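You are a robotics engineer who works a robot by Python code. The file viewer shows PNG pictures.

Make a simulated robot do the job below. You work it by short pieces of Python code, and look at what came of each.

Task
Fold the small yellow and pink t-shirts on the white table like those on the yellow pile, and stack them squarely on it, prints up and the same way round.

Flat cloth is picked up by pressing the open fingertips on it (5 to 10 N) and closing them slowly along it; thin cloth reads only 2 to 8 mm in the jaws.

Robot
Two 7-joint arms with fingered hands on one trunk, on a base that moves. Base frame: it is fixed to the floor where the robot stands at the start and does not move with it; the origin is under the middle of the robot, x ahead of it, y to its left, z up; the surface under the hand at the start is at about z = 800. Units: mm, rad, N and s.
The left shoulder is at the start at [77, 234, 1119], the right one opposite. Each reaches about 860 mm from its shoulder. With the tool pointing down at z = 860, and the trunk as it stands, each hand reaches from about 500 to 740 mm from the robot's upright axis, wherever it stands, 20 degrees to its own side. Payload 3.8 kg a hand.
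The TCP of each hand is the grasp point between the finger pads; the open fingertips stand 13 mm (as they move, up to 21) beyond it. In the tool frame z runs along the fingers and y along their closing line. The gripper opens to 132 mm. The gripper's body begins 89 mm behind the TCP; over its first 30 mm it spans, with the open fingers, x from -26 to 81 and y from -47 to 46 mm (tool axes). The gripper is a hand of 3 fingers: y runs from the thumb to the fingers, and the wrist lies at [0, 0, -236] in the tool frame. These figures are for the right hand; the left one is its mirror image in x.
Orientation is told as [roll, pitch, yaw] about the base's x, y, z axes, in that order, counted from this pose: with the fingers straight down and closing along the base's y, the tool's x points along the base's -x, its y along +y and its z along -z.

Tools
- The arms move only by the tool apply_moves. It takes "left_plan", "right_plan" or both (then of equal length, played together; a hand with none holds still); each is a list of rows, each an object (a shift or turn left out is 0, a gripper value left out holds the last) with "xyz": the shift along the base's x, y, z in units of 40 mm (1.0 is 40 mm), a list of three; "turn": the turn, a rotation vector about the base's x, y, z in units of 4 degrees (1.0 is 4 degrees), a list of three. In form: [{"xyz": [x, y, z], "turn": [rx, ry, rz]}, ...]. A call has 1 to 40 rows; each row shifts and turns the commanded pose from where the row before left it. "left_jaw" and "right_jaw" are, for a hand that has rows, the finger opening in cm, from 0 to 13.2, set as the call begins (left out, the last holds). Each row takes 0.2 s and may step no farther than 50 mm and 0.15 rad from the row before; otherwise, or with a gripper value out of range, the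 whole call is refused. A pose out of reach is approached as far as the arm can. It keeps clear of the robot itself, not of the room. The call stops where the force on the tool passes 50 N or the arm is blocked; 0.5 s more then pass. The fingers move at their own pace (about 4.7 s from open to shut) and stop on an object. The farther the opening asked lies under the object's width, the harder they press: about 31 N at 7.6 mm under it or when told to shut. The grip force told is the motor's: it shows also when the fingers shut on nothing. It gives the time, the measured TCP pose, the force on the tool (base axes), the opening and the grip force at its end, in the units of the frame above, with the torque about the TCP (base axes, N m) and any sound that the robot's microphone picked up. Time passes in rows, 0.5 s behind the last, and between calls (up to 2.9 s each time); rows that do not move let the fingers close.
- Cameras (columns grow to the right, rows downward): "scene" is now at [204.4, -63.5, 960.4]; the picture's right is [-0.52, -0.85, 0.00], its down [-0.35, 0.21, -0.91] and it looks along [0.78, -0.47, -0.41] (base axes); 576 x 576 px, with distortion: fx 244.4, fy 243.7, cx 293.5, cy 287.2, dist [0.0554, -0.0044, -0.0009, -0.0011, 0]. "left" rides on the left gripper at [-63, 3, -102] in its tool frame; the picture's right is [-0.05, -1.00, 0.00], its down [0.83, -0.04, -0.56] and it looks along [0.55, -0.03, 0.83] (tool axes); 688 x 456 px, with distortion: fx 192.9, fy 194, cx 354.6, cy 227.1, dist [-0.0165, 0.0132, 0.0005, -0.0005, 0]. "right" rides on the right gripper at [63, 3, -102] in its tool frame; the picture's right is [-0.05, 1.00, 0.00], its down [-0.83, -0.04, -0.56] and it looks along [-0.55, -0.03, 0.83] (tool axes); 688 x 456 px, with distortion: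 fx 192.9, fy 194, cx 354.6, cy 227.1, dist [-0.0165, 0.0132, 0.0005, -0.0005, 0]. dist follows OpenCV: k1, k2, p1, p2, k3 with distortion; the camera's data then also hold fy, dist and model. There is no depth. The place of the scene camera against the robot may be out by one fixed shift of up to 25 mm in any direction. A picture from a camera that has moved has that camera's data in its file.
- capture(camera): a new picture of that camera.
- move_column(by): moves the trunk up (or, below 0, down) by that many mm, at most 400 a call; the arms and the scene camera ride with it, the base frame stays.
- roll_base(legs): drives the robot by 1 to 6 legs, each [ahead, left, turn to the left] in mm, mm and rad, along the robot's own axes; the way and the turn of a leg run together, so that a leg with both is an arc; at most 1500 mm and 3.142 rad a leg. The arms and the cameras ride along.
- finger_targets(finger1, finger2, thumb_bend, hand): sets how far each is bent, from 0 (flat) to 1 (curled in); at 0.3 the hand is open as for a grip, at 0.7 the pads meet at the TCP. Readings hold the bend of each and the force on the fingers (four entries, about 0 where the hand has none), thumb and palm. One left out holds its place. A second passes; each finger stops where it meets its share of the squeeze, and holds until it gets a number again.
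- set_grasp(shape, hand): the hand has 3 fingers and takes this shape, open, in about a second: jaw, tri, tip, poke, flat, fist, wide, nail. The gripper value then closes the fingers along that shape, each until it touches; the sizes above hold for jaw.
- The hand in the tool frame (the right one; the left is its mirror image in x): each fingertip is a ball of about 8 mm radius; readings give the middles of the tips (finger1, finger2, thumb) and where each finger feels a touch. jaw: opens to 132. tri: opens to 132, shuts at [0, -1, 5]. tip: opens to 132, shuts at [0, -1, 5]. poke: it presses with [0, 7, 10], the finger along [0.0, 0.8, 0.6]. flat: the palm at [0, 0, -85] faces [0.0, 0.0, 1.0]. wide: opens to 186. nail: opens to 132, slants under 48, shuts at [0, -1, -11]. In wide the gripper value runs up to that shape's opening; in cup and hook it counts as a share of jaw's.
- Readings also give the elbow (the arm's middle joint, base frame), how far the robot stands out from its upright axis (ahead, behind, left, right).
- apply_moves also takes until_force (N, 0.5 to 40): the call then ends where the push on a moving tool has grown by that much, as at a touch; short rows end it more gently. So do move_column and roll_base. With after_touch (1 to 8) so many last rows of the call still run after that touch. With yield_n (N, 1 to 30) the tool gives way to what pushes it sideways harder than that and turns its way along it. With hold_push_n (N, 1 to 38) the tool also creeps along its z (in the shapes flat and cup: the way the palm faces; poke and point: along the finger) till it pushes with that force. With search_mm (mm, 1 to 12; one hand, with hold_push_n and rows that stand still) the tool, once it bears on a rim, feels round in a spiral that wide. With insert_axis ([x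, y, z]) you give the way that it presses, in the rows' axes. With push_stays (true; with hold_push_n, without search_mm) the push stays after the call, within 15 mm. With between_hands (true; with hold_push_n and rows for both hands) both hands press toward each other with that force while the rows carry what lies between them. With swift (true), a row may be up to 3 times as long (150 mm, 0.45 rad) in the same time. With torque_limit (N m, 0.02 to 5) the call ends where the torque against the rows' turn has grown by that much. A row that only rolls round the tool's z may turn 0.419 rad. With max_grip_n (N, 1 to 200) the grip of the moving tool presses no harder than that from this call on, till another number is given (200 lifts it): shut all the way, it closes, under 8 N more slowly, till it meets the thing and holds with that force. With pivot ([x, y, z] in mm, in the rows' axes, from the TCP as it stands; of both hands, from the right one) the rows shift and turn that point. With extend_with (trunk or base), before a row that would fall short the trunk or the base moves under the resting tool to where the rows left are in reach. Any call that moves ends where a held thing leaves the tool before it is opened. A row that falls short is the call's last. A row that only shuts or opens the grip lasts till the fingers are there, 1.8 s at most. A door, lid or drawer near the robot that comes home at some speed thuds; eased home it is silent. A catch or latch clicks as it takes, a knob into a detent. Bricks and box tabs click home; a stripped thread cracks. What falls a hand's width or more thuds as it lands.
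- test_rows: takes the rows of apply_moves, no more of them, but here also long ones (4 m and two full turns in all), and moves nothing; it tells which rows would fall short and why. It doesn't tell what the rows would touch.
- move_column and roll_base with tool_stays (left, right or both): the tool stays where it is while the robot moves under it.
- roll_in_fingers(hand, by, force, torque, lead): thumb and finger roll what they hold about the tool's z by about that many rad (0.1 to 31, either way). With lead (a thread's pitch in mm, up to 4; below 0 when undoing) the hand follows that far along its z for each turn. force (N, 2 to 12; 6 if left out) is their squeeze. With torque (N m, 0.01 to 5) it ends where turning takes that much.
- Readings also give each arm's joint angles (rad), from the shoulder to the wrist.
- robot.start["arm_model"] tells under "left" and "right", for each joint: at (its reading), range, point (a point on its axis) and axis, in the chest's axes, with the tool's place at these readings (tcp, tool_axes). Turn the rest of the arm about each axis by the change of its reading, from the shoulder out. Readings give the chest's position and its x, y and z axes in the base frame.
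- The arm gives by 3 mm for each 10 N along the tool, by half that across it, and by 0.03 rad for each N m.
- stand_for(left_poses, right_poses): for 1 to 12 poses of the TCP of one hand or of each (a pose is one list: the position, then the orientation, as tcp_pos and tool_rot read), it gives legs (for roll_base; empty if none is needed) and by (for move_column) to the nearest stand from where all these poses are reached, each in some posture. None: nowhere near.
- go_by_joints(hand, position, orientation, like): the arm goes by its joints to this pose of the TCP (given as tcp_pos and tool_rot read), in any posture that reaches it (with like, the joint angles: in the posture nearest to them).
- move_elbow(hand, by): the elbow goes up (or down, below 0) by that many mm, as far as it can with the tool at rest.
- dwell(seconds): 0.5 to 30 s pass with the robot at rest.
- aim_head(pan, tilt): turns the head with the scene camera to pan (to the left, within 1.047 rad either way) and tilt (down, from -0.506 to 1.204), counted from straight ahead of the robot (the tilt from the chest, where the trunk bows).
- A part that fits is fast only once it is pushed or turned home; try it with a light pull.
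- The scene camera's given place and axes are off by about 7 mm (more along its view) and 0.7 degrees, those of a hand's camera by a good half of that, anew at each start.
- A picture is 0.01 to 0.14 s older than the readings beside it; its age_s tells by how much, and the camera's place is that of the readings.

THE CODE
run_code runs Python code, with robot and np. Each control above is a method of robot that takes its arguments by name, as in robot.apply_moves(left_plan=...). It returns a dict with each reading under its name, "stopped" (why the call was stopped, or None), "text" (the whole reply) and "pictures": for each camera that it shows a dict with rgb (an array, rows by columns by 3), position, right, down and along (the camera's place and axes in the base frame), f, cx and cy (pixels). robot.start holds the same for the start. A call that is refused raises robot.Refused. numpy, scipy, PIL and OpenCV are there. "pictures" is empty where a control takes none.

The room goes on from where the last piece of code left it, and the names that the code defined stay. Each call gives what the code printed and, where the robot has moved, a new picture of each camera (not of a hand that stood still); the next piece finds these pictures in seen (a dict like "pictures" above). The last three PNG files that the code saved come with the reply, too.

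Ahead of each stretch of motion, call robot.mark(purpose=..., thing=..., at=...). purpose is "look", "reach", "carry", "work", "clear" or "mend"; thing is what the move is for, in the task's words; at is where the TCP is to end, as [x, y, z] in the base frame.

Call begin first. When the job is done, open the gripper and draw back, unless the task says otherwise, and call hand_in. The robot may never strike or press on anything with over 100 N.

Request:
begin()

```text
The code runs in /workdir/runs/start0.
time: 0.0
left_tcp_pos: [435.9, -49.5, 995.7]
left_tool_rot: [0.002, 0.009, -0.003]
left_contact_force: [0.0, 0.0, 0.0]
left_wrist_torque: [0.0, 0.0, 0.0]
left_finger_gap: 131.8
left_gripper_force: 0.0
left_shape: jaw
left_bend: [0.3, 0.3, 0.3]
left_finger forces: [0.0, 0.1, 0.1, 0.0, 0.1, 0.1]
left_fingertips: [[-11.4, 73.9, 4.7], [12.5, 73.8, 4.9], [0.2, -74.7, 3.9]]
left_joint angles: [2.033, 0.541, -1.075, 1.609, -1.442, 1.805, -0.037]
left_elbow: [399.0, 238.1, 1160.0]
right_tcp_pos: [325.7, -393.7, 1077.2]
right_tool_rot: [-0.005, -0.008, 0.0]
right_contact_force: [0.0, 0.0, 0.0]
right_wrist_torque: [0.0, 0.0, 0.0]
right_finger_gap: 131.8
right_gripper_force: 0.0
right_shape: jaw
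right_bend: [0.3, 0.3, 0.3]
right_finger forces: [0.0, 0.0, 0.0, 0.0, 0.0, 0.0]
right_fingertips: [[11.6, 73.5, 5.3], [-12.0, 74.1, 5.4], [0.8, -75.5, 4.3]]
right_joint angles: [-0.841, 1.831, 1.751, 2.018, 2.037, -1.88, -0.902]
right_elbow: [89.0, -544.9, 1209.0]
trunk travel left (down, up): [-406.0, 75.0]
robot x, y, heading: [0.5, 1.4, 0.004]
stands out: [520.0, 280.0, 310.0, 620.0]
chest position: [31.2, -0.1, 1107.7]
chest axes: [[0.9208, 0.0, -0.3901], [0.0, 1.0, 0.0], [0.3901, 0.0, 0.9208]]
head pan, tilt: [-0.546, 0.426]
at 0 s; pictures: scene, right, left
```

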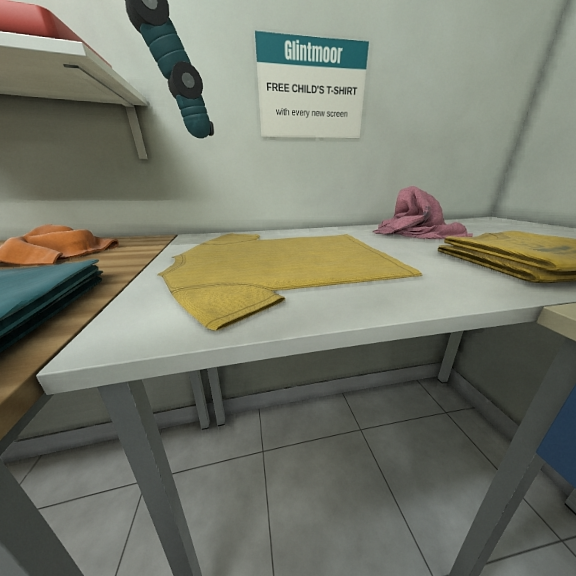

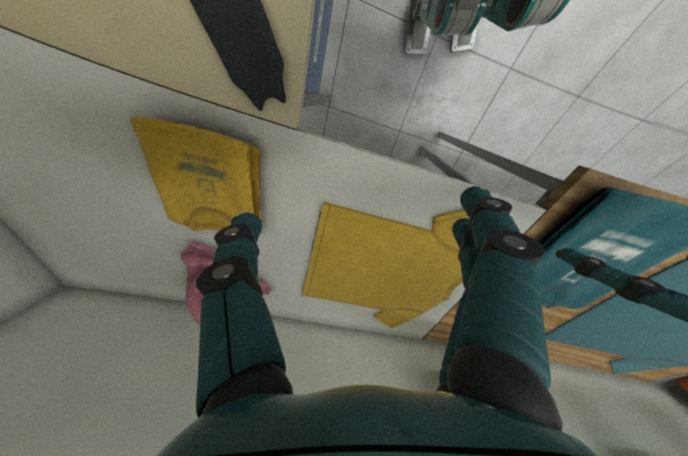

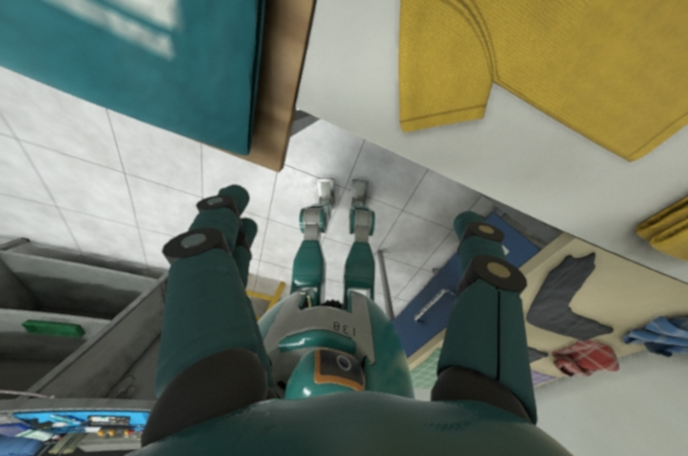

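```python
import cv2, json
from PIL import Image
S=robot.start
print(S.keys())
for k,p in S['pictures'].items():
    print(k,{a:(b if a!='rgb' else b.shape) for a,b in p.items()})
print(S['arm_model'])
```

```text
dict_keys(['stopped', 'text', 'time', 'left_tcp_pos', 'left_tool_rot', 'left_contact_force', 'left_wrist_torque', 'left_finger_gap', 'left_gripper_force', 'left_shape', 'left_bend', 'left_finger forces', 'left_fingertips', 'left_joint angles', 'left_elbow', 'right_tcp_pos', 'right_tool_rot', 'right_contact_force', 'right_wrist_torque', 'right_finger_gap', 'right_gripper_force', 'right_shape', 'right_bend', 'right_finger forces', 'right_fingertips', 'right_joint angles', 'right_elbow', 'trunk travel left (down, up)', 'robot x, y, heading', 'stands out', 'chest position', 'chest axes', 'head pan, tilt', 'pictures', 'arm_model'])
scene {'position': array([204.4, -63.5, 960.4]), 'right': array([-0.5188, -0.8549,  0.    ]), 'down': array([-0.3536,  0.2146, -0.9105]), 'along': array([ 0.7783, -0.4724, -0.4136]), 'f': 244.4, 'cx': 293.5, 'cy': 287.2, 'fy': 243.7, 'dist': array([ 0.0554, -0.0044, -0.0009, -0.0011,  0.    ]), 'model': 'radial', 'age_s': 0.024, 'rgb': (576, 576, 3)}
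right {'position': array([ 261.6, -390. , 1178.5]), 'right': array([ 0.0502,  0.9988, -0.0044]), 'down': array([ 0.8275, -0.0391,  0.5602]), 'along': array([ 0.5593, -0.0318, -0.8283]), 'f': 192.9, 'cx': 354.6, 'cy': 227.1, 'fy': 194.0, 'dist': array([-0.0165,  0.0132,  0.0005, -0.0005,  0.    ]), 'model': 'radial', 'age_s': 0.039, 'rgb': (456, 688, 3)}
left {'position': array([ 499.6,  -47.8, 1096.9]), 'right': array([ 0.0499, -0.9987, -0.0029]), 'down': array([-0.8242, -0.0428,  0.5647]), 'along': array([-0.5641, -0.0258, -0.8254]), 'f': 192.9, 'cx': 354.6, 'cy': 227.1, 'fy': 194.0, 'dist': array([-0.0165,  0.0132,  0.0005, -0.0005,  0.    ]), 'model': 'radial', 'age_s': 0.027, 'rgb': (456, 688, 3)}
{'left': {'at': [2.03331, 0.54105, -1.07442, 1.60989, -1.44182, 1.80484, -0.03613], 'range': [[-1.15192, 2.96706], [-0.40143, 2.56563], [-2.56563, 2.56563], [0.03491, 2.51327], [-2.86234, 2.86234], [-2.00713, 2.00713], [-3.00197, 3.00197]], 'point': [[20.0, 173.9, 0.0], [38.3, 234.2, 28.2], [122.3, 243.9, 75.0], [317.7, 237.8, 191.6], [337.8, 147.0, 227.7], [325.9, -49.8, 273.2], [346.9, -49.8, 222.4]], 'axis': [[0.0, -0.9553, -0.2955], [-0.4462, -0.2645, 0.855], [-0.8691, -0.1, -0.4845], [0.4941, -0.2243, -0.84], [0.0586, 0.9726, -0.2252], [0.9237, 0.0327, 0.3816], [-0.3818, -0.0014, 0.9243]], 'slides': [False, False, False, False, False, False, False], 'tcp': [416.2, -49.5, 54.8], 'tool_axes': [[-0.9243, 0.0035, -0.3818], [0.0027, 1.0, 0.0027], [0.3818, 0.0014, -0.9243]]}, 'right': {'at': [-0.84055, 1.83015, 1.75057, 2.01795, 2.03628, -1.88024, -0.90286], 'range': [[-1.15192, 2.96706], [-0.40143, 2.56563], [-2.56563, 2.56563], [0.03491, 2.51327], [-2.86234, 2.86234], [-2.00713, 2.00713], [-3.00197, 3.00197]], 'point': [[20.0, -173.9, 0.0], [4.8, -240.9, 6.5], [1.9, -334.0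, 32.5], [13.2, -545.5, 116.0], [74.1, -512.3, 187.6], [188.6, -392.4, 303.7], [210.5, -392.7, 253.3]], 'axis': [[0.0, -0.9553, 0.2955], [-0.6671, 0.2201, 0.7117], [-0.0302, -0.9626, 0.2694], [-0.7895, 0.1883, 0.5842], [0.5658, 0.5921, 0.5738], [0.5669, -0.7847, 0.2507], [0.398, -0.0056, -0.9174]], 'slides': [False, False, False, False, False, False, False], 'tcp': [282.7, -393.8, 86.9], 'tool_axes': [[-0.9174, -0.0005, -0.398], [0.0017, 1.0, -0.0053], [0.398, -0.0056, -0.9174]]}}
at 0 s; pictures: none, as the robot has not moved
```

```python
def cam_R(p): return np.array([p['right'],p['down'],p['along']],float)
def cam_K(p): return np.array([[p['f'],0,p['cx']],[0,p.get('fy',p['f']),p['cy']],[0,0,1]],float)
def proj(p,P):
    P=np.asarray(P,float).reshape(-1,3)
    c=(P-p['position'])@cam_R(p).T
    z=c[:,2]; x=c[:,0]/z; y=c[:,1]/z
    k1,k2,p1,p2,k3=p['dist']; r2=x*x+y*y
    d=1+k1*r2+k2*r2**2+k3*r2**3
    xd=x*d+2*p1*x*y+p2*(r2+2*x*x); yd=y*d+p1*(r2+2*y*y)+2*p2*x*y
    uv=np.stack([p['f']*xd+p['cx'],p['fy']*yd+p['cy']],1)
    uv[(z<=1)|(r2>7)]=-1e4
    return uv
def ray(p,uv):
    uv=np.asarray(uv,float).reshape(-1,1,2)
    n=cv2.undistortPointsIter(uv,cam_K(p),np.asarray(p['dist'],float),None,None,(3,100,1e-9)).reshape(-1,2)
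    d=np.c_[n,np.ones(len(n))]@cam_R(p)
    return d/np.linalg.norm(d,axis=1,keepdims=True)
def hit(p,uv,z=800):
    d=ray(p,uv); t=(z-p['position'][2])/d[:,2]
    return p['position']+d*t[:,None]
def tri(obs):
    A=np.zeros((3,3));b=np.zeros(3)
    for p,uv in obs:
        d=ray(p,uv)[0];M=np.eye(3)-np.outer(d,d);A+=M;b+=M@p['position']
    X=np.linalg.solve(A,b)
    return X,[np.round(proj(p,X)[0]-uv,1) for p,uv in obs]
def ortho(p,x0,x1,y0,y1,z=800,s=1.0,grid=50,org=(0,0),ang=0):
    # image up = +x, left = +y (of frame org, ang)
    H=int((x1-x0)*s);W=int((y1-y0)*s)
    X,Y=np.meshgrid(x1-(np.arange(H)+.5)/s,y1-(np.arange(W)+.5)/s,indexing='ij')
    c,sn=np.cos(ang),np.sin(ang)
    uv=proj(p,np.stack([org[0]+c*X-sn*Y,org[1]+sn*X+c*Y,np.full_like(X,z)],-1)).reshape(H,W,2).astype(np.float32)
    im=cv2.remap(p['rgb'],uv[...,0],uv[...,1],cv2.INTER_CUBIC)
    if grid:
        ov=im.copy()
        for x in range(int(np.ceil(x0/grid))*grid,int(x1)+1,grid):
            r=int((x1-x)*s);cv2.line(ov,(0,r),(W,r),(0,0,255),1)
        for y in range(int(np.ceil(y0/grid))*grid,int(y1)+1,grid):
            cc=int((y1-y)*s);cv2.line(ov,(cc,0),(cc,H),(0,0,255),1)
        im=cv2.addWeighted(im,.8,ov,.2,0)
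        for x in range(int(np.ceil(x0/grid))*grid,int(x1)+1,grid):
            cv2.putText(im,str(x),(2,int((x1-x)*s)-2),0,.4,(255,0,0),1)
        for y in range(int(np.ceil(y0/grid))*grid,int(y1)+1,grid):
            cv2.putText(im,str(y),(int((y1-y)*s)+2,12),0,.4,(255,0,0),1)
    return im
def save(im,n): Image.fromarray(im).save(n)
def crop(p,u0,v0,u1,v1,k=4):
    im=p['rgb'] if isinstance(p,dict) else p
    return cv2.resize(im[v0:v1,u0:u1],None,fx=k,fy=k,interpolation=cv2.INTER_CUBIC)
P0=S['pictures']
for k in P0: save(ortho(P0[k],0,1000,-1100,100,s=0.9,grid=100),f'o_{k}.png')
```

```text
at 0 s; pictures: o_scene.png, o_right.png, o_left.png
```

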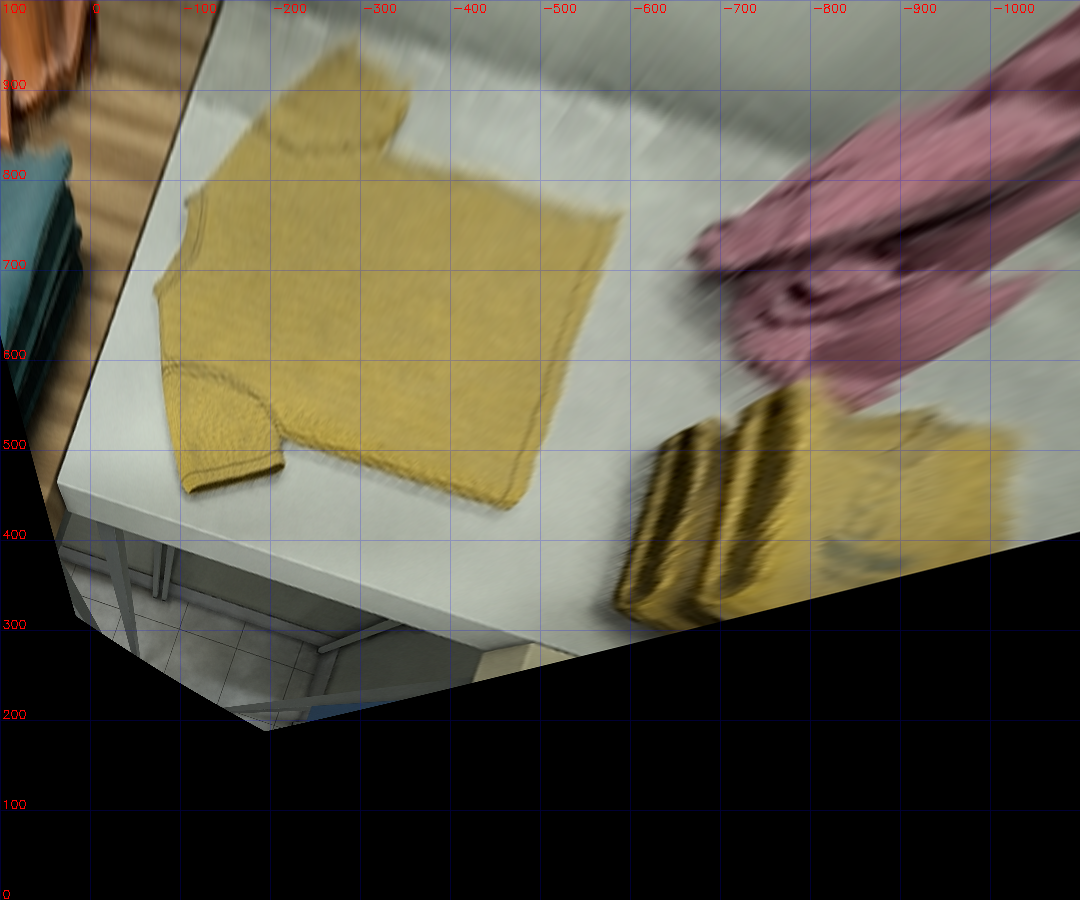

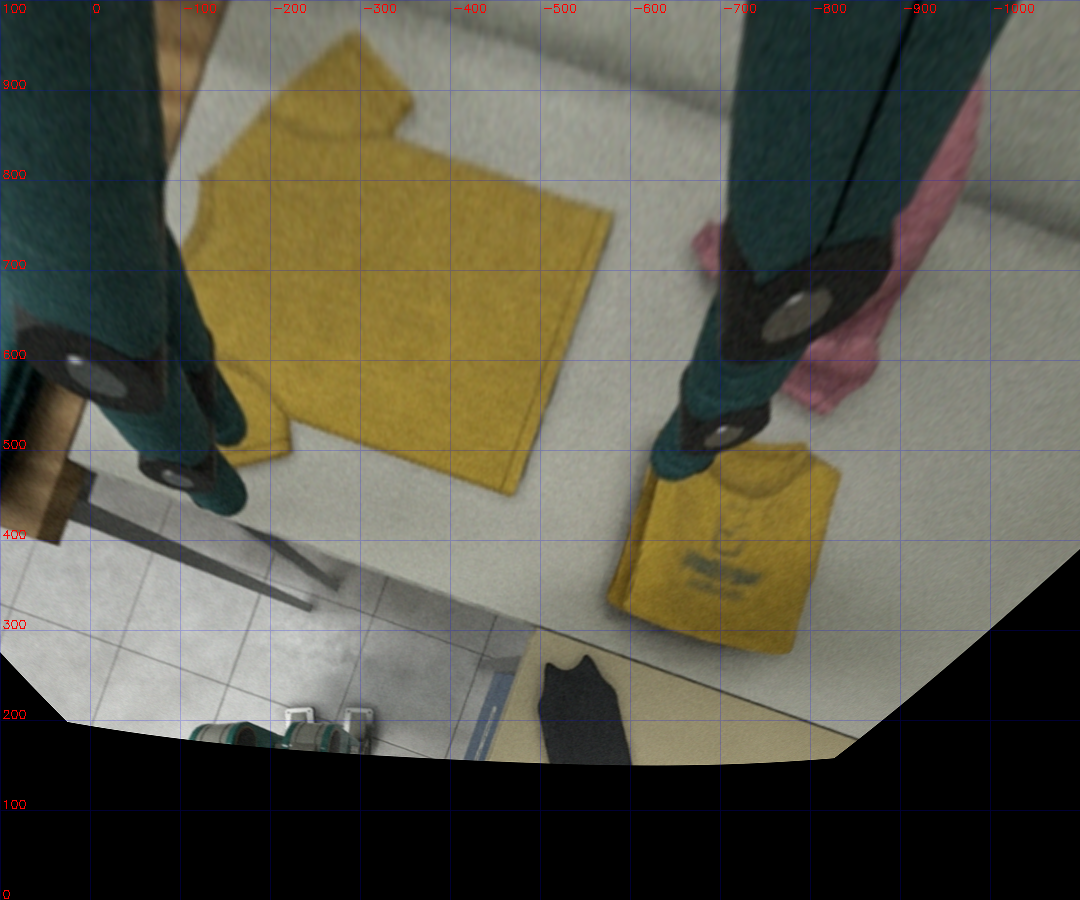

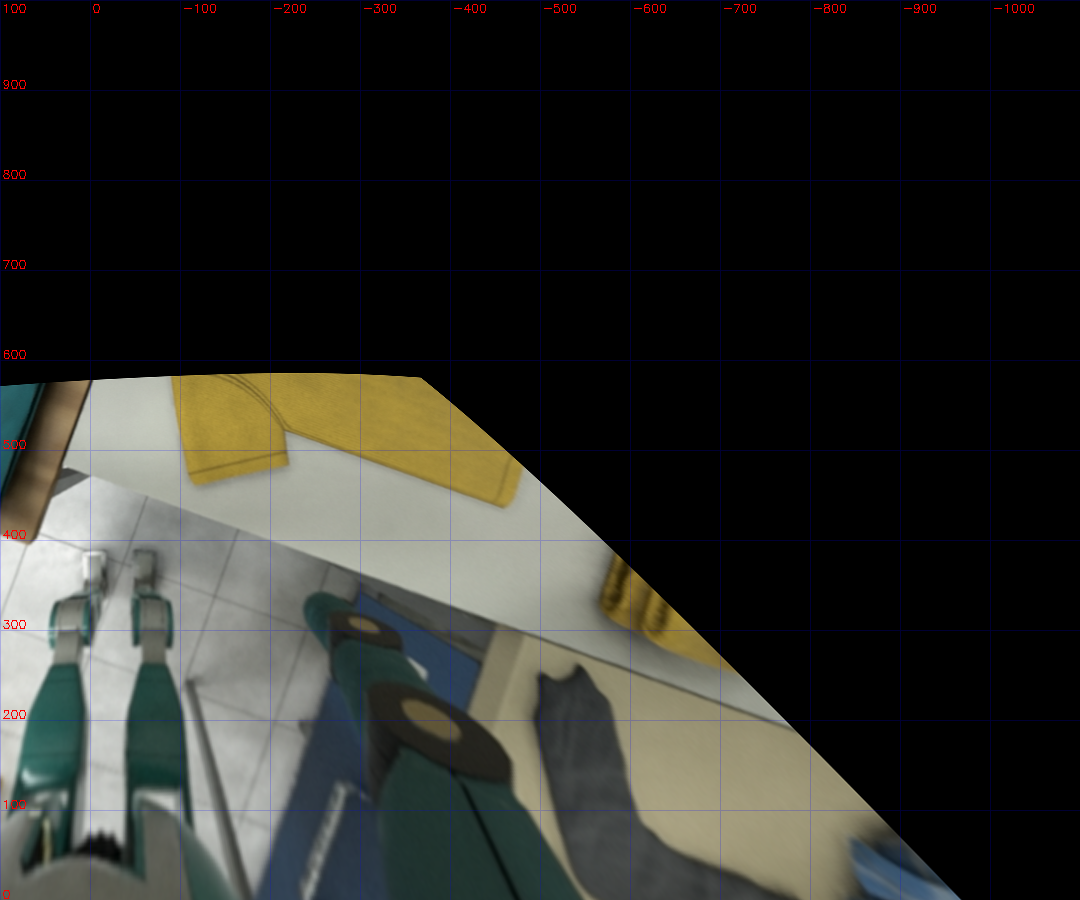

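```python
save(crop(P0['scene'],360,170,576,300,5),'a.png')
save(crop(P0['right'],110,95,290,335,5),'b.png')
save(crop(P0['left'],480,120,688,400,4),'c.png')
```

```text
at 0 s; pictures: a.png, b.png, c.png
```

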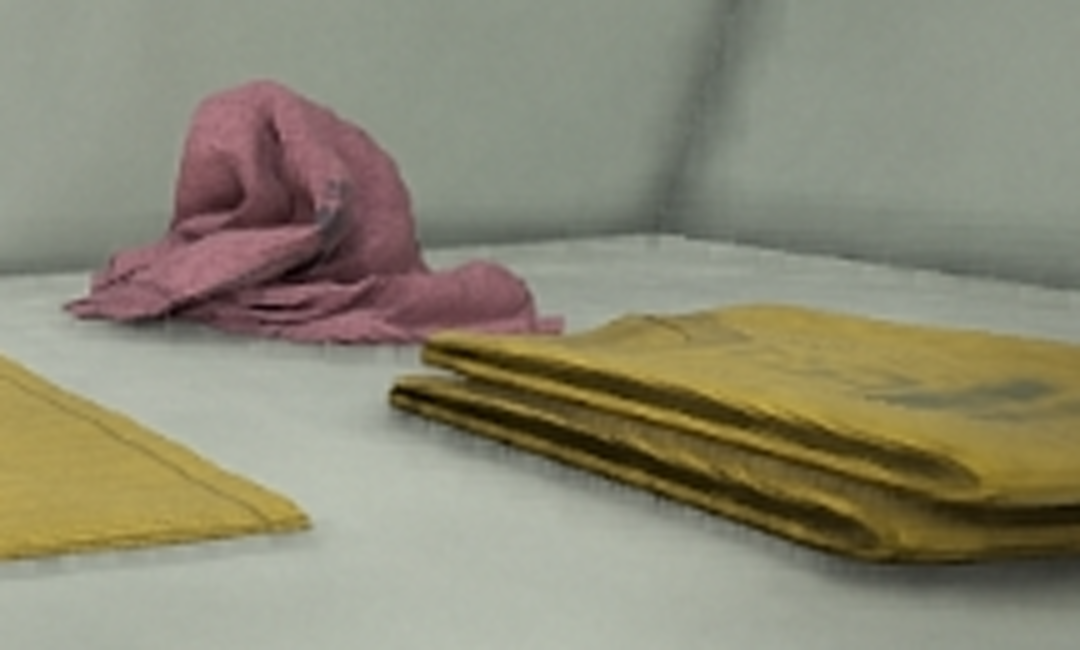

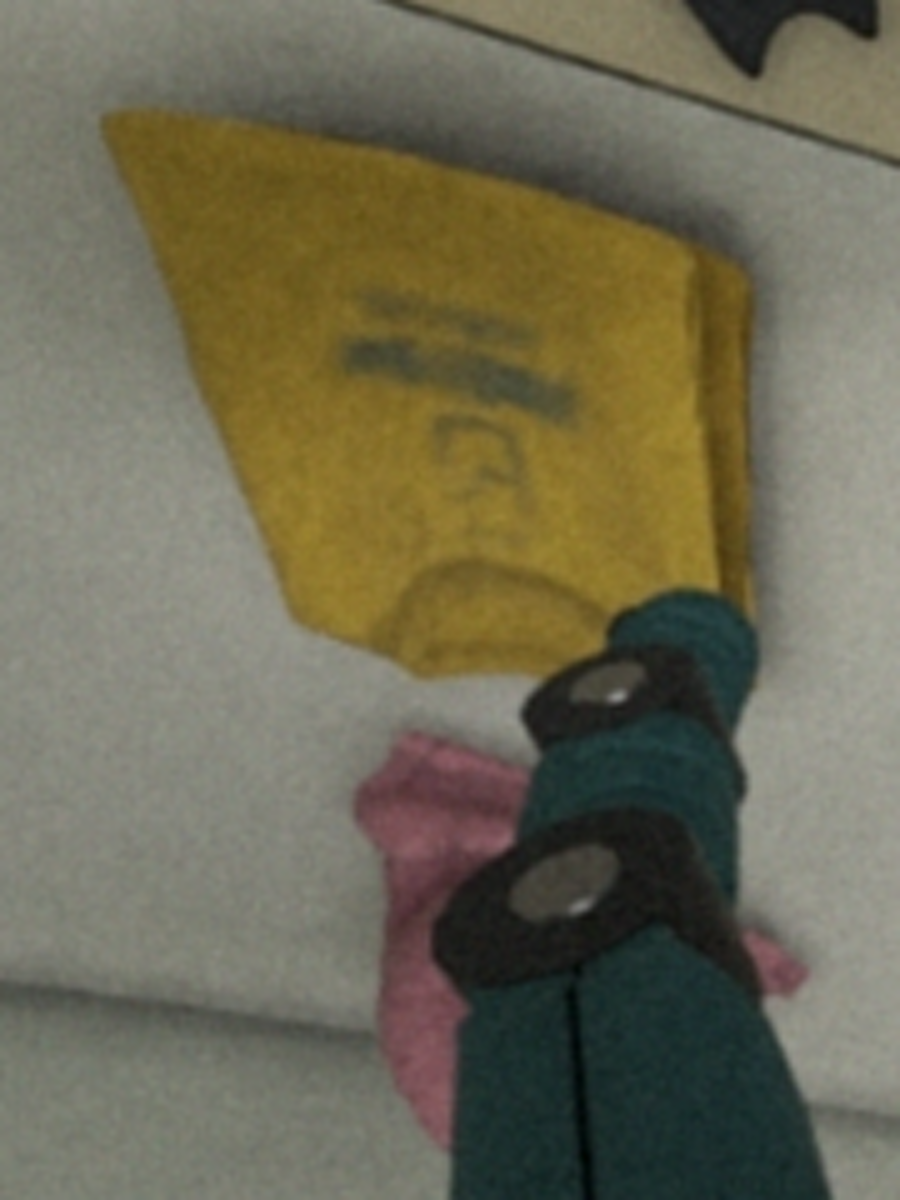

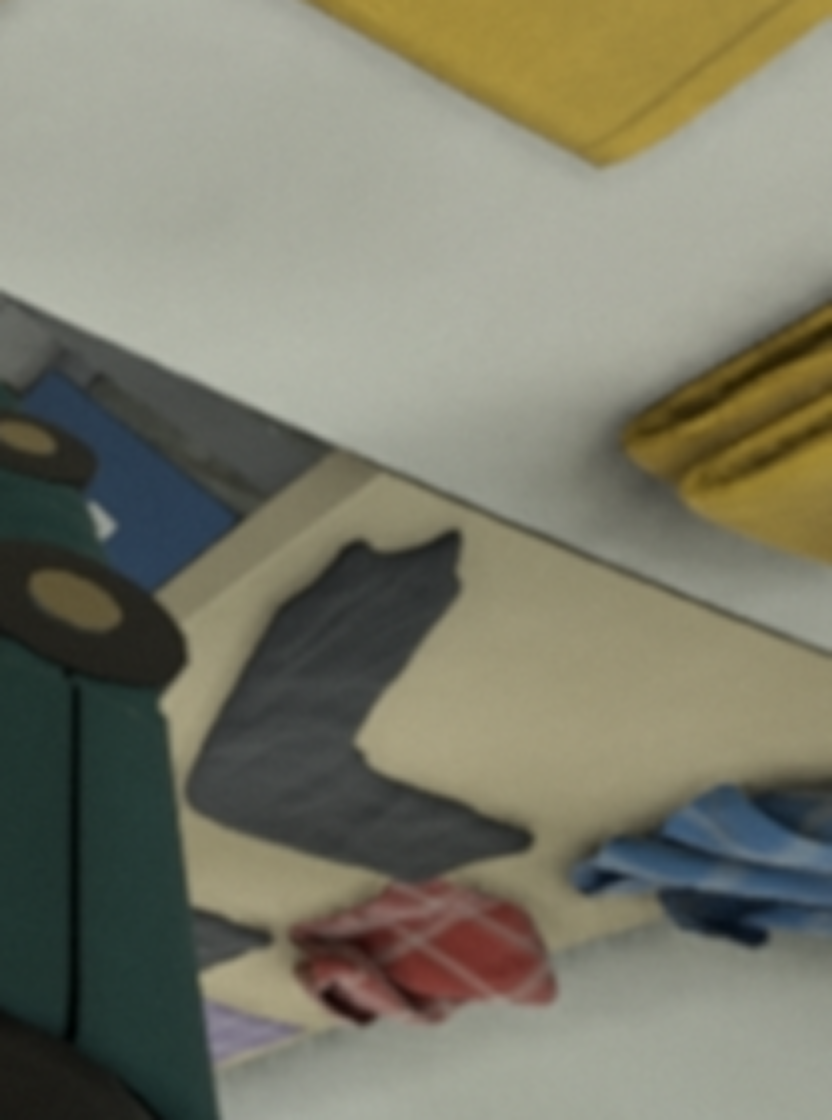

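```python
def zoom(p,u0,v0,u1,v1,k=4,step=20):
    im=crop(p,u0,v0,u1,v1,k).copy()
    for u in range((u0+step-1)//step*step,u1,step):
        x=int((u-u0+.5)*k);cv2.line(im,(x,0),(x,8),(255,0,0),1);cv2.putText(im,str(u),(x-12,20),0,.4,(255,0,0),1)
        for v in range((v0+step-1)//step*step,v1,step):
            cv2.circle(im,(x,int((v-v0+.5)*k)),1,(0,0,255),-1)
    for v in range((v0+step-1)//step*step,v1,step):
        y=int((v-v0+.5)*k);cv2.line(im,(0,y),(8,y),(255,0,0),1);cv2.putText(im,str(v),(10,y+4),0,.4,(255,0,0),1)
    return im
save(zoom(P0['scene'],140,210,440,350,4),'a.png')
save(zoom(P0['right'],280,110,560,350,4),'b.png')
save(zoom(P0['left'],280,0,688,270,3),'c.png')
```

```text
at 0 s; pictures: a.png, b.png, c.png
```

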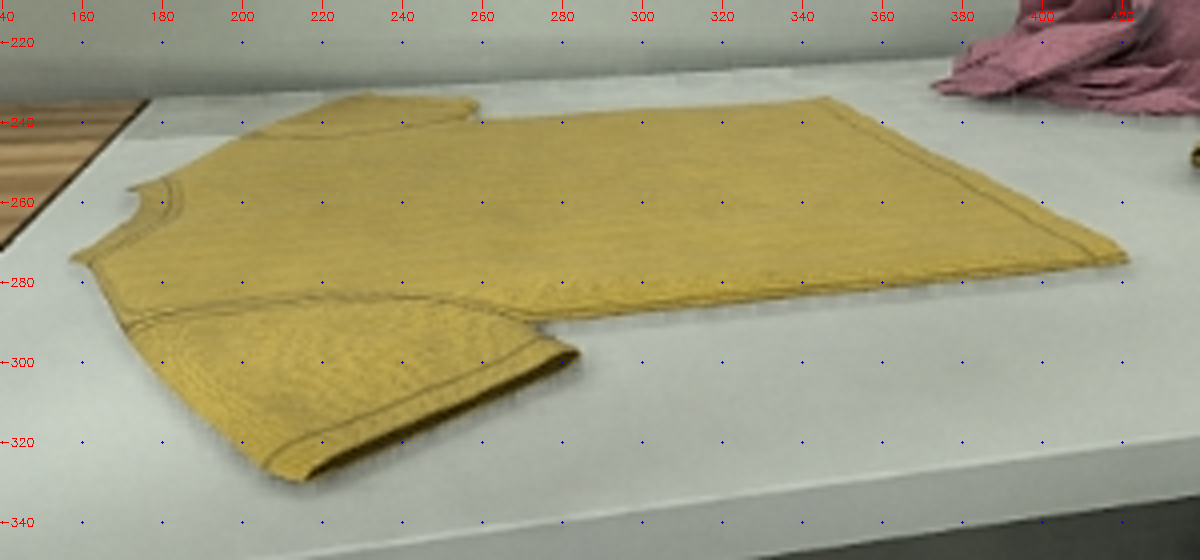

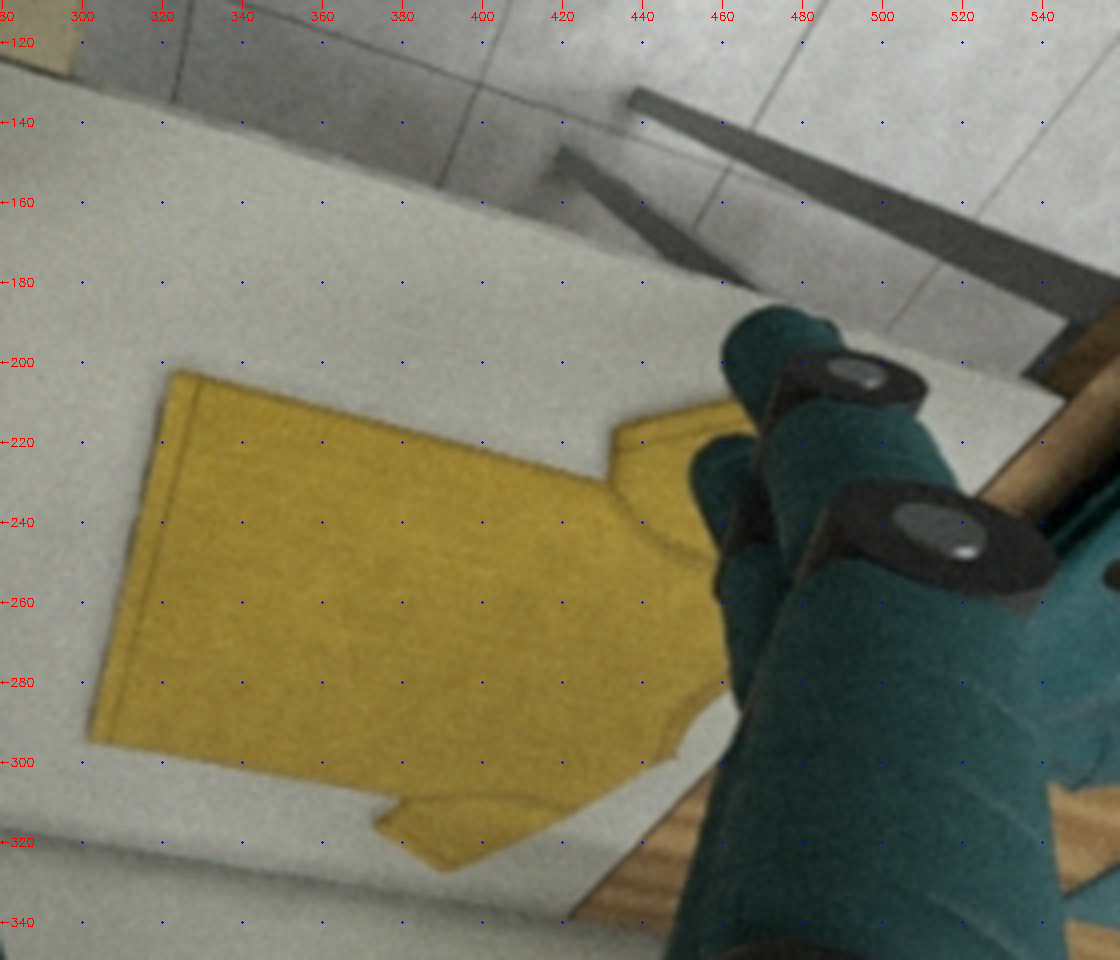

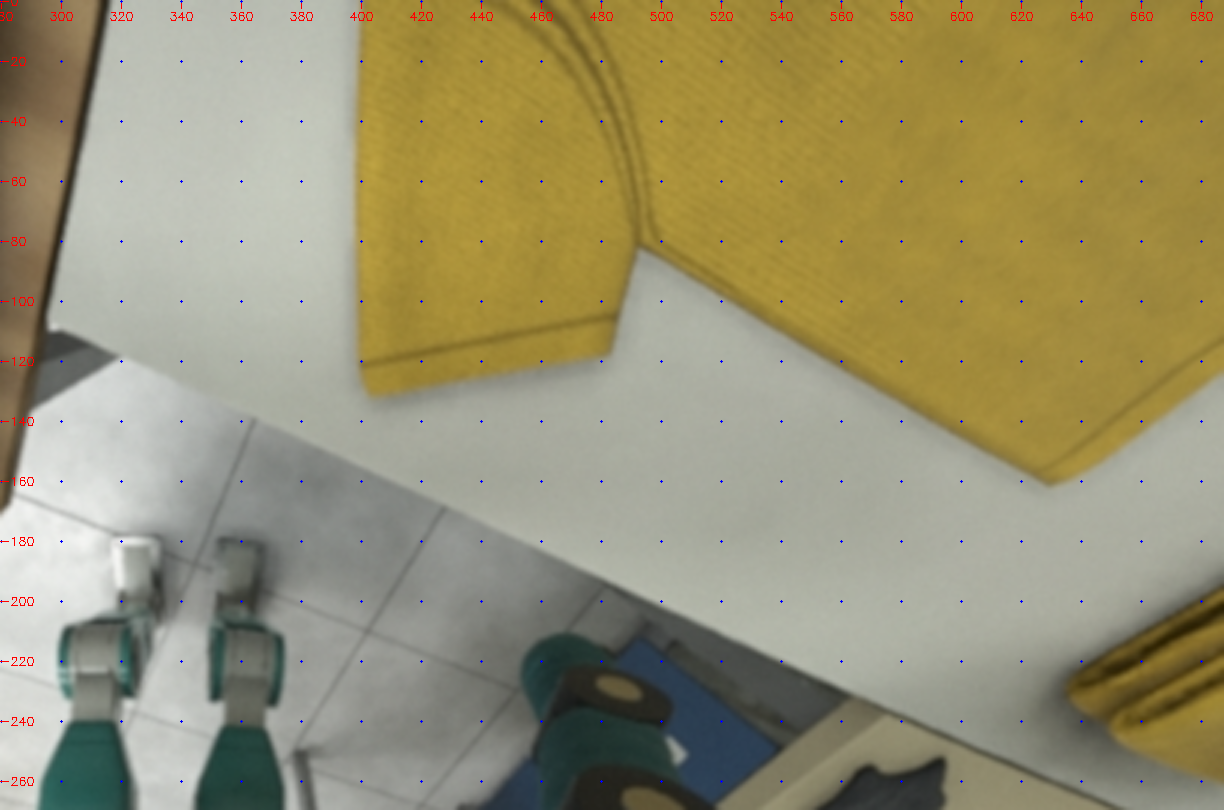

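```python
sc,rc,lc=P0['scene'],P0['right'],P0['left']
pts={'hemN':dict(s=(421.5,274.5),r=(322,202),l=(630,161.5)),
'pitN':dict(s=(272,290),r=(431,230),l=(493,81.5)),
'slvLo':dict(s=(284.5,297.5),r=(432.5,216),l=(483,117.5)),
'slvHi':dict(s=(214,329.5),l=(401.5,132)),
'hemF':dict(s=(347,233.8),r=(301.5,295)),
'neckF':dict(s=(171.5,256.5),r=(448.5,298.5)),
'tabNL':dict(s=(37,375),r=(546,209.5),l=(295,108)),
'tabFL':dict(s=(177,234.5),r=(422,339))}
cams=dict(s=sc,r=rc,l=lc)
for n,o in pts.items():
    print(n,[ (k,np.round(hit(cams[k],o[k],803)[0][:2])) for k in o])
    if 'r' in o and 'l' in o: print('   rl',tri([(rc,o['r']),(lc,o['l'])]))
    print('   all',tri([(cams[k],o[k]) for k in o]))
print(hit(rc,[(281,124),(538,207),(281,317),(422,339),(298,131)],800))
print(hit(lc,[(300,109),(687,279),(575,237)],800))
```

```text
hemN [('s', array([ 431., -460.])), ('r', array([ 447., -472.])), ('l', array([ 436., -455.]))]
   rl (array([ 440.39959582, -467.8574368 ,  800.07065066]), [array([ 1.5, -3.3]), array([10. , -3.6])])
   all (array([ 439.17827714, -469.27519018,  799.20258997]), [array([-1.7, -0.4]), array([ 0.8, -4. ]), array([ 9.4, -2.8])])
pitN [('s', array([ 509., -210.])), ('r', array([ 532., -224.])), ('l', array([ 521., -215.]))]
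   rl (array([ 526.71996954, -220.50814689,  801.19933853]), [array([ 1.4, -2.3]), array([ 5.6, -5.2])])
   all (array([ 527.61983384, -220.09691881,  796.43835803]), [array([ 0.5, -1.9]), array([ 0.9, -3.1]), array([ 3.2, -5.8])])
slvLo [('s', array([ 477., -214.])), ('r', array([ 493., -227.])), ('l', array([ 484., -219.]))]
   rl (array([ 488.28130459, -223.89994702,  802.09706285]), [array([ 1.5, -2.2]), array([ 4.4, -3.8])])
   all (array([ 489.12969515, -222.81276708,  798.21785652]), [array([ 1.3, -1.7]), array([ 1.4, -2.7]), array([ 2.2, -4.8])])
slvHi [('s', array([ 448., -108.])), ('l', array([ 461., -114.]))]
   all (array([ 460.04024576, -112.51755559,  796.15070404]), [array([ 2.5, -1.2]), array([-2.1, -0.3])])
hemF [('s', array([ 747., -580.])), ('r', array([ 759., -581.]))]
   all (array([ 753.05420846, -581.22078738,  803.97527807]), [array([-0.8, -0.7]), array([-0.5, -1. ])])
neckF [('s', array([ 768., -105.])), ('r', array([ 797., -124.]))]
   all (array([ 823.74368565, -109.79733703,  786.06173892]), [array([0.6, 0.5]), array([0.4, 0.4])])
tabNL [('s', array([459.,  34.])), ('r', array([488.,  21.])), ('l', array([482.,  30.]))]
   rl (array([485.79759975,  26.94158915, 801.55966335]), [array([ 2.9, -1.4]), array([ 2.3, -3.5])])
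   all (array([486.52293773,  36.95732169, 789.35480197]), [array([10.1, -6.1]), array([ 2.8, -3.9]), array([-3. , -4.9])])
tabFL [('s', array([ 989., -147.])), ('r', array([1046., -170.]))]
   all (array([1088.40570308, -157.95141479,  783.00562109]), [array([0., 0.]), array([0. , 0.1])])
[[ 294.54111785 -522.32848392  800.        ]
 [ 482.78635763    3.81809785  800.        ]
 [ 879.72471918 -678.89012077  800.        ]
 [1052.67791418 -168.03268181  800.        ]
 [ 307.02854912 -494.90825768  800.        ]]
[[ 480.88141847   24.32969555  800.        ]
 [ 201.27025251 -770.14508051  800.        ]
 [ 296.07877639 -481.78134286  800.        ]]
at 0 s; pictures: none, as the robot has not moved
```

```python
from scipy.spatial.transform import Rotation as Ro
ANG=-0.340
RT=Ro.from_euler('z',ANG).as_matrix()
def T2B(p): return RT@np.asarray(p,float)
def B2T(p): return np.asarray(p,float)@RT
R0=np.diag([-1.,1,-1])
def rpy2R(r): return Ro.from_euler('xyz',r).as_matrix()@R0
def R2rpy(R): return Ro.from_matrix(R@R0.T).as_euler('xyz')
def tortho(p,u0,u1,v0,v1,z=803,s=1.0,grid=50): return ortho(p,u0,u1,v0,v1,z,s,grid,ang=ANG)
save(tortho(rc,350,1100,-750,250,s=1.2),'a.png')
save(tortho(lc,350,800,-750,250,s=1.2),'b.png')
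for u in (600,800,900,1000):
  for tilt in (0,-0.5):
    L=list(T2B([u,50,812]))+[0,tilt,ANG]; Rr=list(T2B([u,-280,812]))+[0,tilt,ANG]
    r=robot.stand_for(left_poses=[L],right_poses=[Rr])
    print(u,tilt,r)
```

```text
600 0 {'stopped': None, 'text': 'legs: [[75.0, -150.0, 0.0]]\nby: 0.0', 'legs': [[75.0, -150.0, 0.0]], 'by': 0.0, 'pictures': {}}
600 -0.5 {'stopped': None, 'text': 'legs: [[0.0, -75.0, 0.0]]\nby: 0.0', 'legs': [[0.0, -75.0, 0.0]], 'by': 0.0, 'pictures': {}}
800 0 {'stopped': None, 'text': 'legs: [[225.0, -150.0, 0.0], [0.0, 0.0, -0.262]]\nby: 0.0', 'legs': [[225.0, -150.0, 0.0], [0.0, 0.0, -0.262]], 'by': 0.0, 'pictures': {}}
800 -0.5 {'stopped': None, 'text': 'legs: [[150.0, -150.0, 0.0]]\nby: -100.0', 'legs': [[150.0, -150.0, 0.0]], 'by': -100.0, 'pictures': {}}
900 0 {'stopped': None, 'text': 'legs: [[225.0, -150.0, 0.0], [0.0, 0.0, -0.262]]\nby: -100.0', 'legs': [[225.0, -150.0, 0.0], [0.0, 0.0, -0.262]], 'by': -100.0, 'pictures': {}}
900 -0.5 {'stopped': None, 'text': 'legs: [[225.0, -150.0, 0.0], [0.0, 0.0, -0.262]]\nby: 0.0', 'legs': [[225.0, -150.0, 0.0], [0.0, 0.0, -0.262]], 'by': 0.0, 'pictures': {}}
1000 0 {'stopped': None, 'text': 'legs: None\nby: None', 'legs': None, 'by': None, 'pictures': {}}
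1000 -0.5 {'stopped': None, 'text': 'legs: [[225.0, -150.0, 0.0], [0.0, 0.0, -0.262]]\nby: -100.0', 'legs': [[225.0, -150.0, 0.0], [0.0, 0.0, -0.262]], 'by': -100.0, 'pictures': {}}
at 0 s; pictures: scene, a.png, b.png
```

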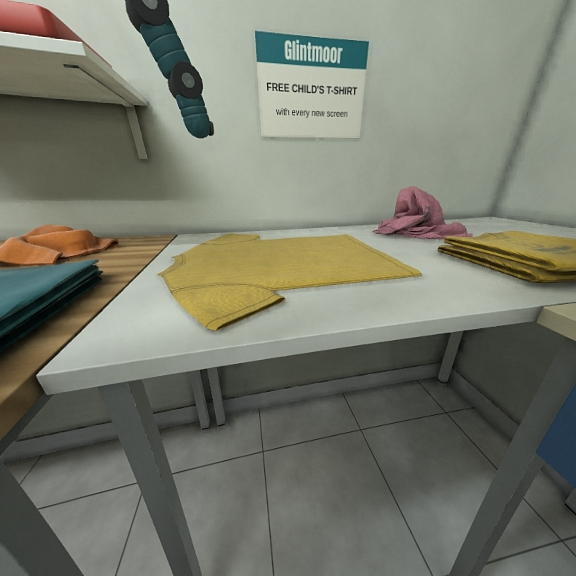

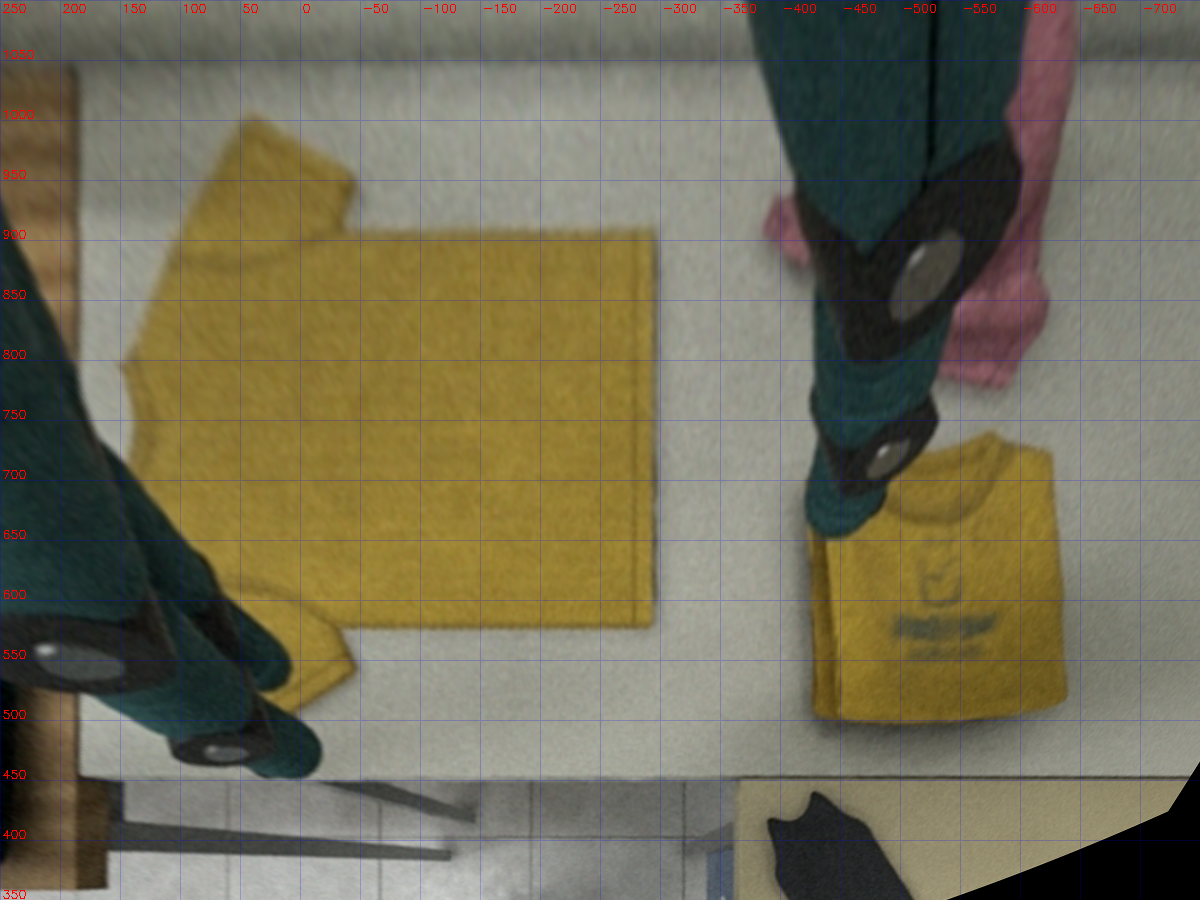

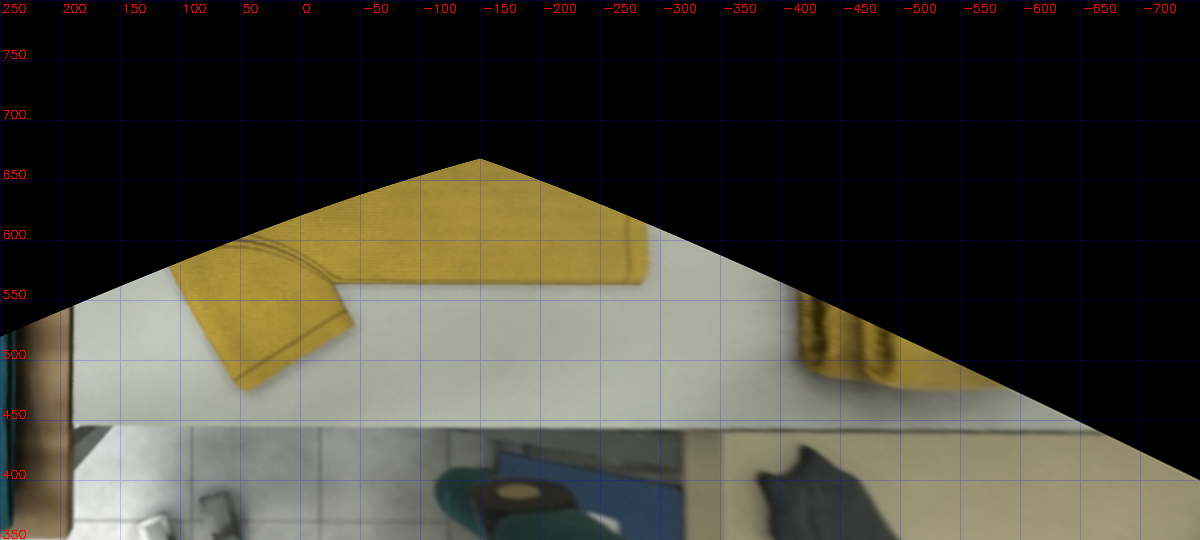

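```python
save(zoom(lc,230,160,450,420,4),'a.png')
save(zoom(rc,380,0,600,100,4),'b.png')
for uv in [(324,178),(359,178),(312,207),(362,207),(336,292),(338,350),(338,395)]:
    print(uv,[np.round(hit(lc,uv,z)[0][:2]) for z in (0,200,400,700,800,900,960)])
for uv in [(415,52),(463,50),(445,35),(525,30)]:
    print(uv,[np.round(hit(rc,uv,z)[0][:2]) for z in (0,200,400,700)])
print(proj(lc,sc['position']),proj(lc,S['chest position']))
```

```text
(324, 178) [array([ 88., 115.]), array([163.,  85.]), array([238.,  56.]), array([351.,  11.]), array([388.,  -4.]), array([426., -19.]), array([448., -27.])]
(359, 178) [array([ 99., -91.]), array([172., -83.]), array([245., -75.]), array([355., -63.]), array([391., -59.]), array([428., -55.]), array([450., -53.])]
(312, 207) [array([-108.,  200.]), array([  2., 155.]), array([113., 109.]), array([280.,  42.]), array([335.,  19.]), array([390.,  -3.]), array([424., -17.])]
(362, 207) [array([ -92., -122.]), array([  16., -108.]), array([124., -95.]), array([286., -75.]), array([339., -68.]), array([393., -61.]), array([426., -57.])]
(336, 292) [array([-958.,   49.]), array([-692.,   32.]), array([-426.,   14.]), array([-28., -13.]), array([105., -22.]), array([238., -30.]), array([318., -36.])]
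(338, 350) [array([-2071.,    30.]), array([-1602.,    16.]), array([-1134.,     2.]), array([-430.,  -20.]), array([-196.,  -27.]), array([ 38., -34.]), array([179., -38.])]
(338, 395) [array([-3709.,    27.]), array([-2942.,    14.]), array([-2174.,    -0.]), array([-1023.,   -21.]), array([-640.,  -27.]), array([-256.,  -34.]), array([-26., -38.])]
(415, 52) [array([ 107., -109.]), array([ 133., -157.]), array([ 159., -205.]), array([ 199., -276.])]
(463, 50) [array([112., 108.]), array([137.,  23.]), array([163., -61.]), array([ 201., -188.])]
(445, 35) [array([59., 15.]), array([ 93., -54.]), array([ 128., -122.]), array([ 179., -225.])]
(525, 30) [array([ 68., 354.]), array([101., 228.]), array([134., 102.]), array([183., -88.])]
[[355.49020609 342.51795338]] [[298.27500714 537.09767934]]
at 0 s; pictures: a.png, b.png
```

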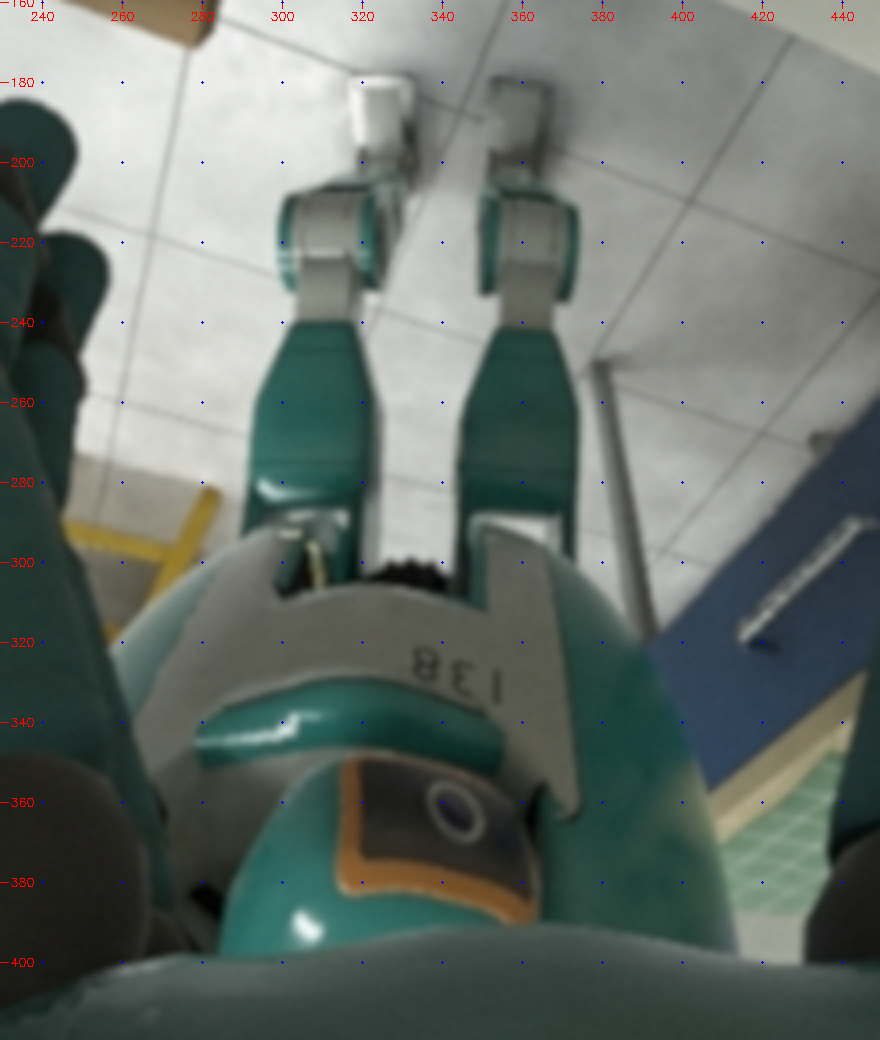

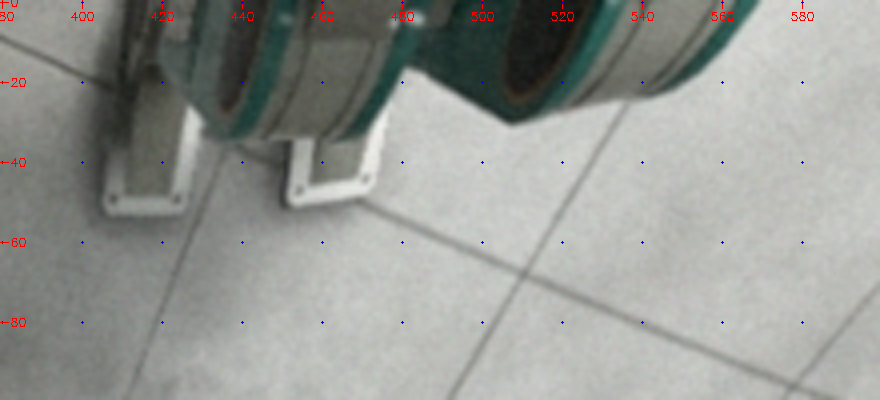

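```python
last=dict(S)
def pose(h,r=None):
    r=r or last
    return np.array(r[h+'_tcp_pos'],float),rpy2R(r[h+'_tool_rot'])
def row(p0,Ra,p1,Rb):
    return {'xyz':list((np.asarray(p1,float)-p0)/40),'turn':list(np.degrees(Ro.from_matrix(Rb@Ra.T).as_rotvec())/4)}
def test(h,wps):
    p,R=pose(h);rows=[]
    for q,Q in wps:
        rows.append(row(p,R,q,Q));p,R=np.asarray(q,float),Q
    return robot.test_rows(**{h+'_plan':rows})
Rd=rpy2R([0,0,0])
r=test('left',[([500,150,900],Rd),([500,150,812],Rd)]+[([x,150,812],Rd) for x in (450,400,350,300,250,200)])
print(r)
r=test('left',[([500,150,900],Rd),([500,150,812],Rd)]+[([x,150,812],Rd) for x in (550,600,650,675,700,725)])
print(r['text'])
```

```text
{'stopped': None, 'text': 'left hand would fall short: row 7, 8 (row 7: joint 4 at its end (1 is at the shoulder); short by 48.0 mm and 0.0 rad; the last pose is in reach with the trunk moved by -350.0 mm; with extend_with the robot looks for a place from which the rows are in reach)\nleft fingertips at the last pose, as now bent (base frame): [[212.0, 224.0, 807.0], [188.0, 224.0, 807.0], [200.0, 75.0, 808.0]]', 'left hand would fall short': 'row 7, 8 (row 7: joint 4 at its end (1 is at the shoulder); short by 48.0 mm and 0.0 rad; the last pose is in reach with the trunk moved by -350.0 mm; with extend_with the robot looks for a place from which the rows are in reach)', 'left fingertips at the last pose, as now bent (base frame)': [[212.0, 224.0, 807.0], [188.0, 224.0, 807.0], [200.0, 75.0, 808.0]], 'pictures': {}}
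left hand would fall short: row 7, 8 (row 7: the arm is stretched; short by 9.0 mm and 0.0 rad; the last pose is in reach with the trunk moved by -200.0 mm; with extend_with the robot looks for a place from which the rows are in reach)
left fingertips at the last pose, as now bent (base frame): [[737.0, 224.0, 807.0], [713.0, 224.0, 807.0], [725.0, 75.0, 808.0]]
at 0 s; pictures: scene
```

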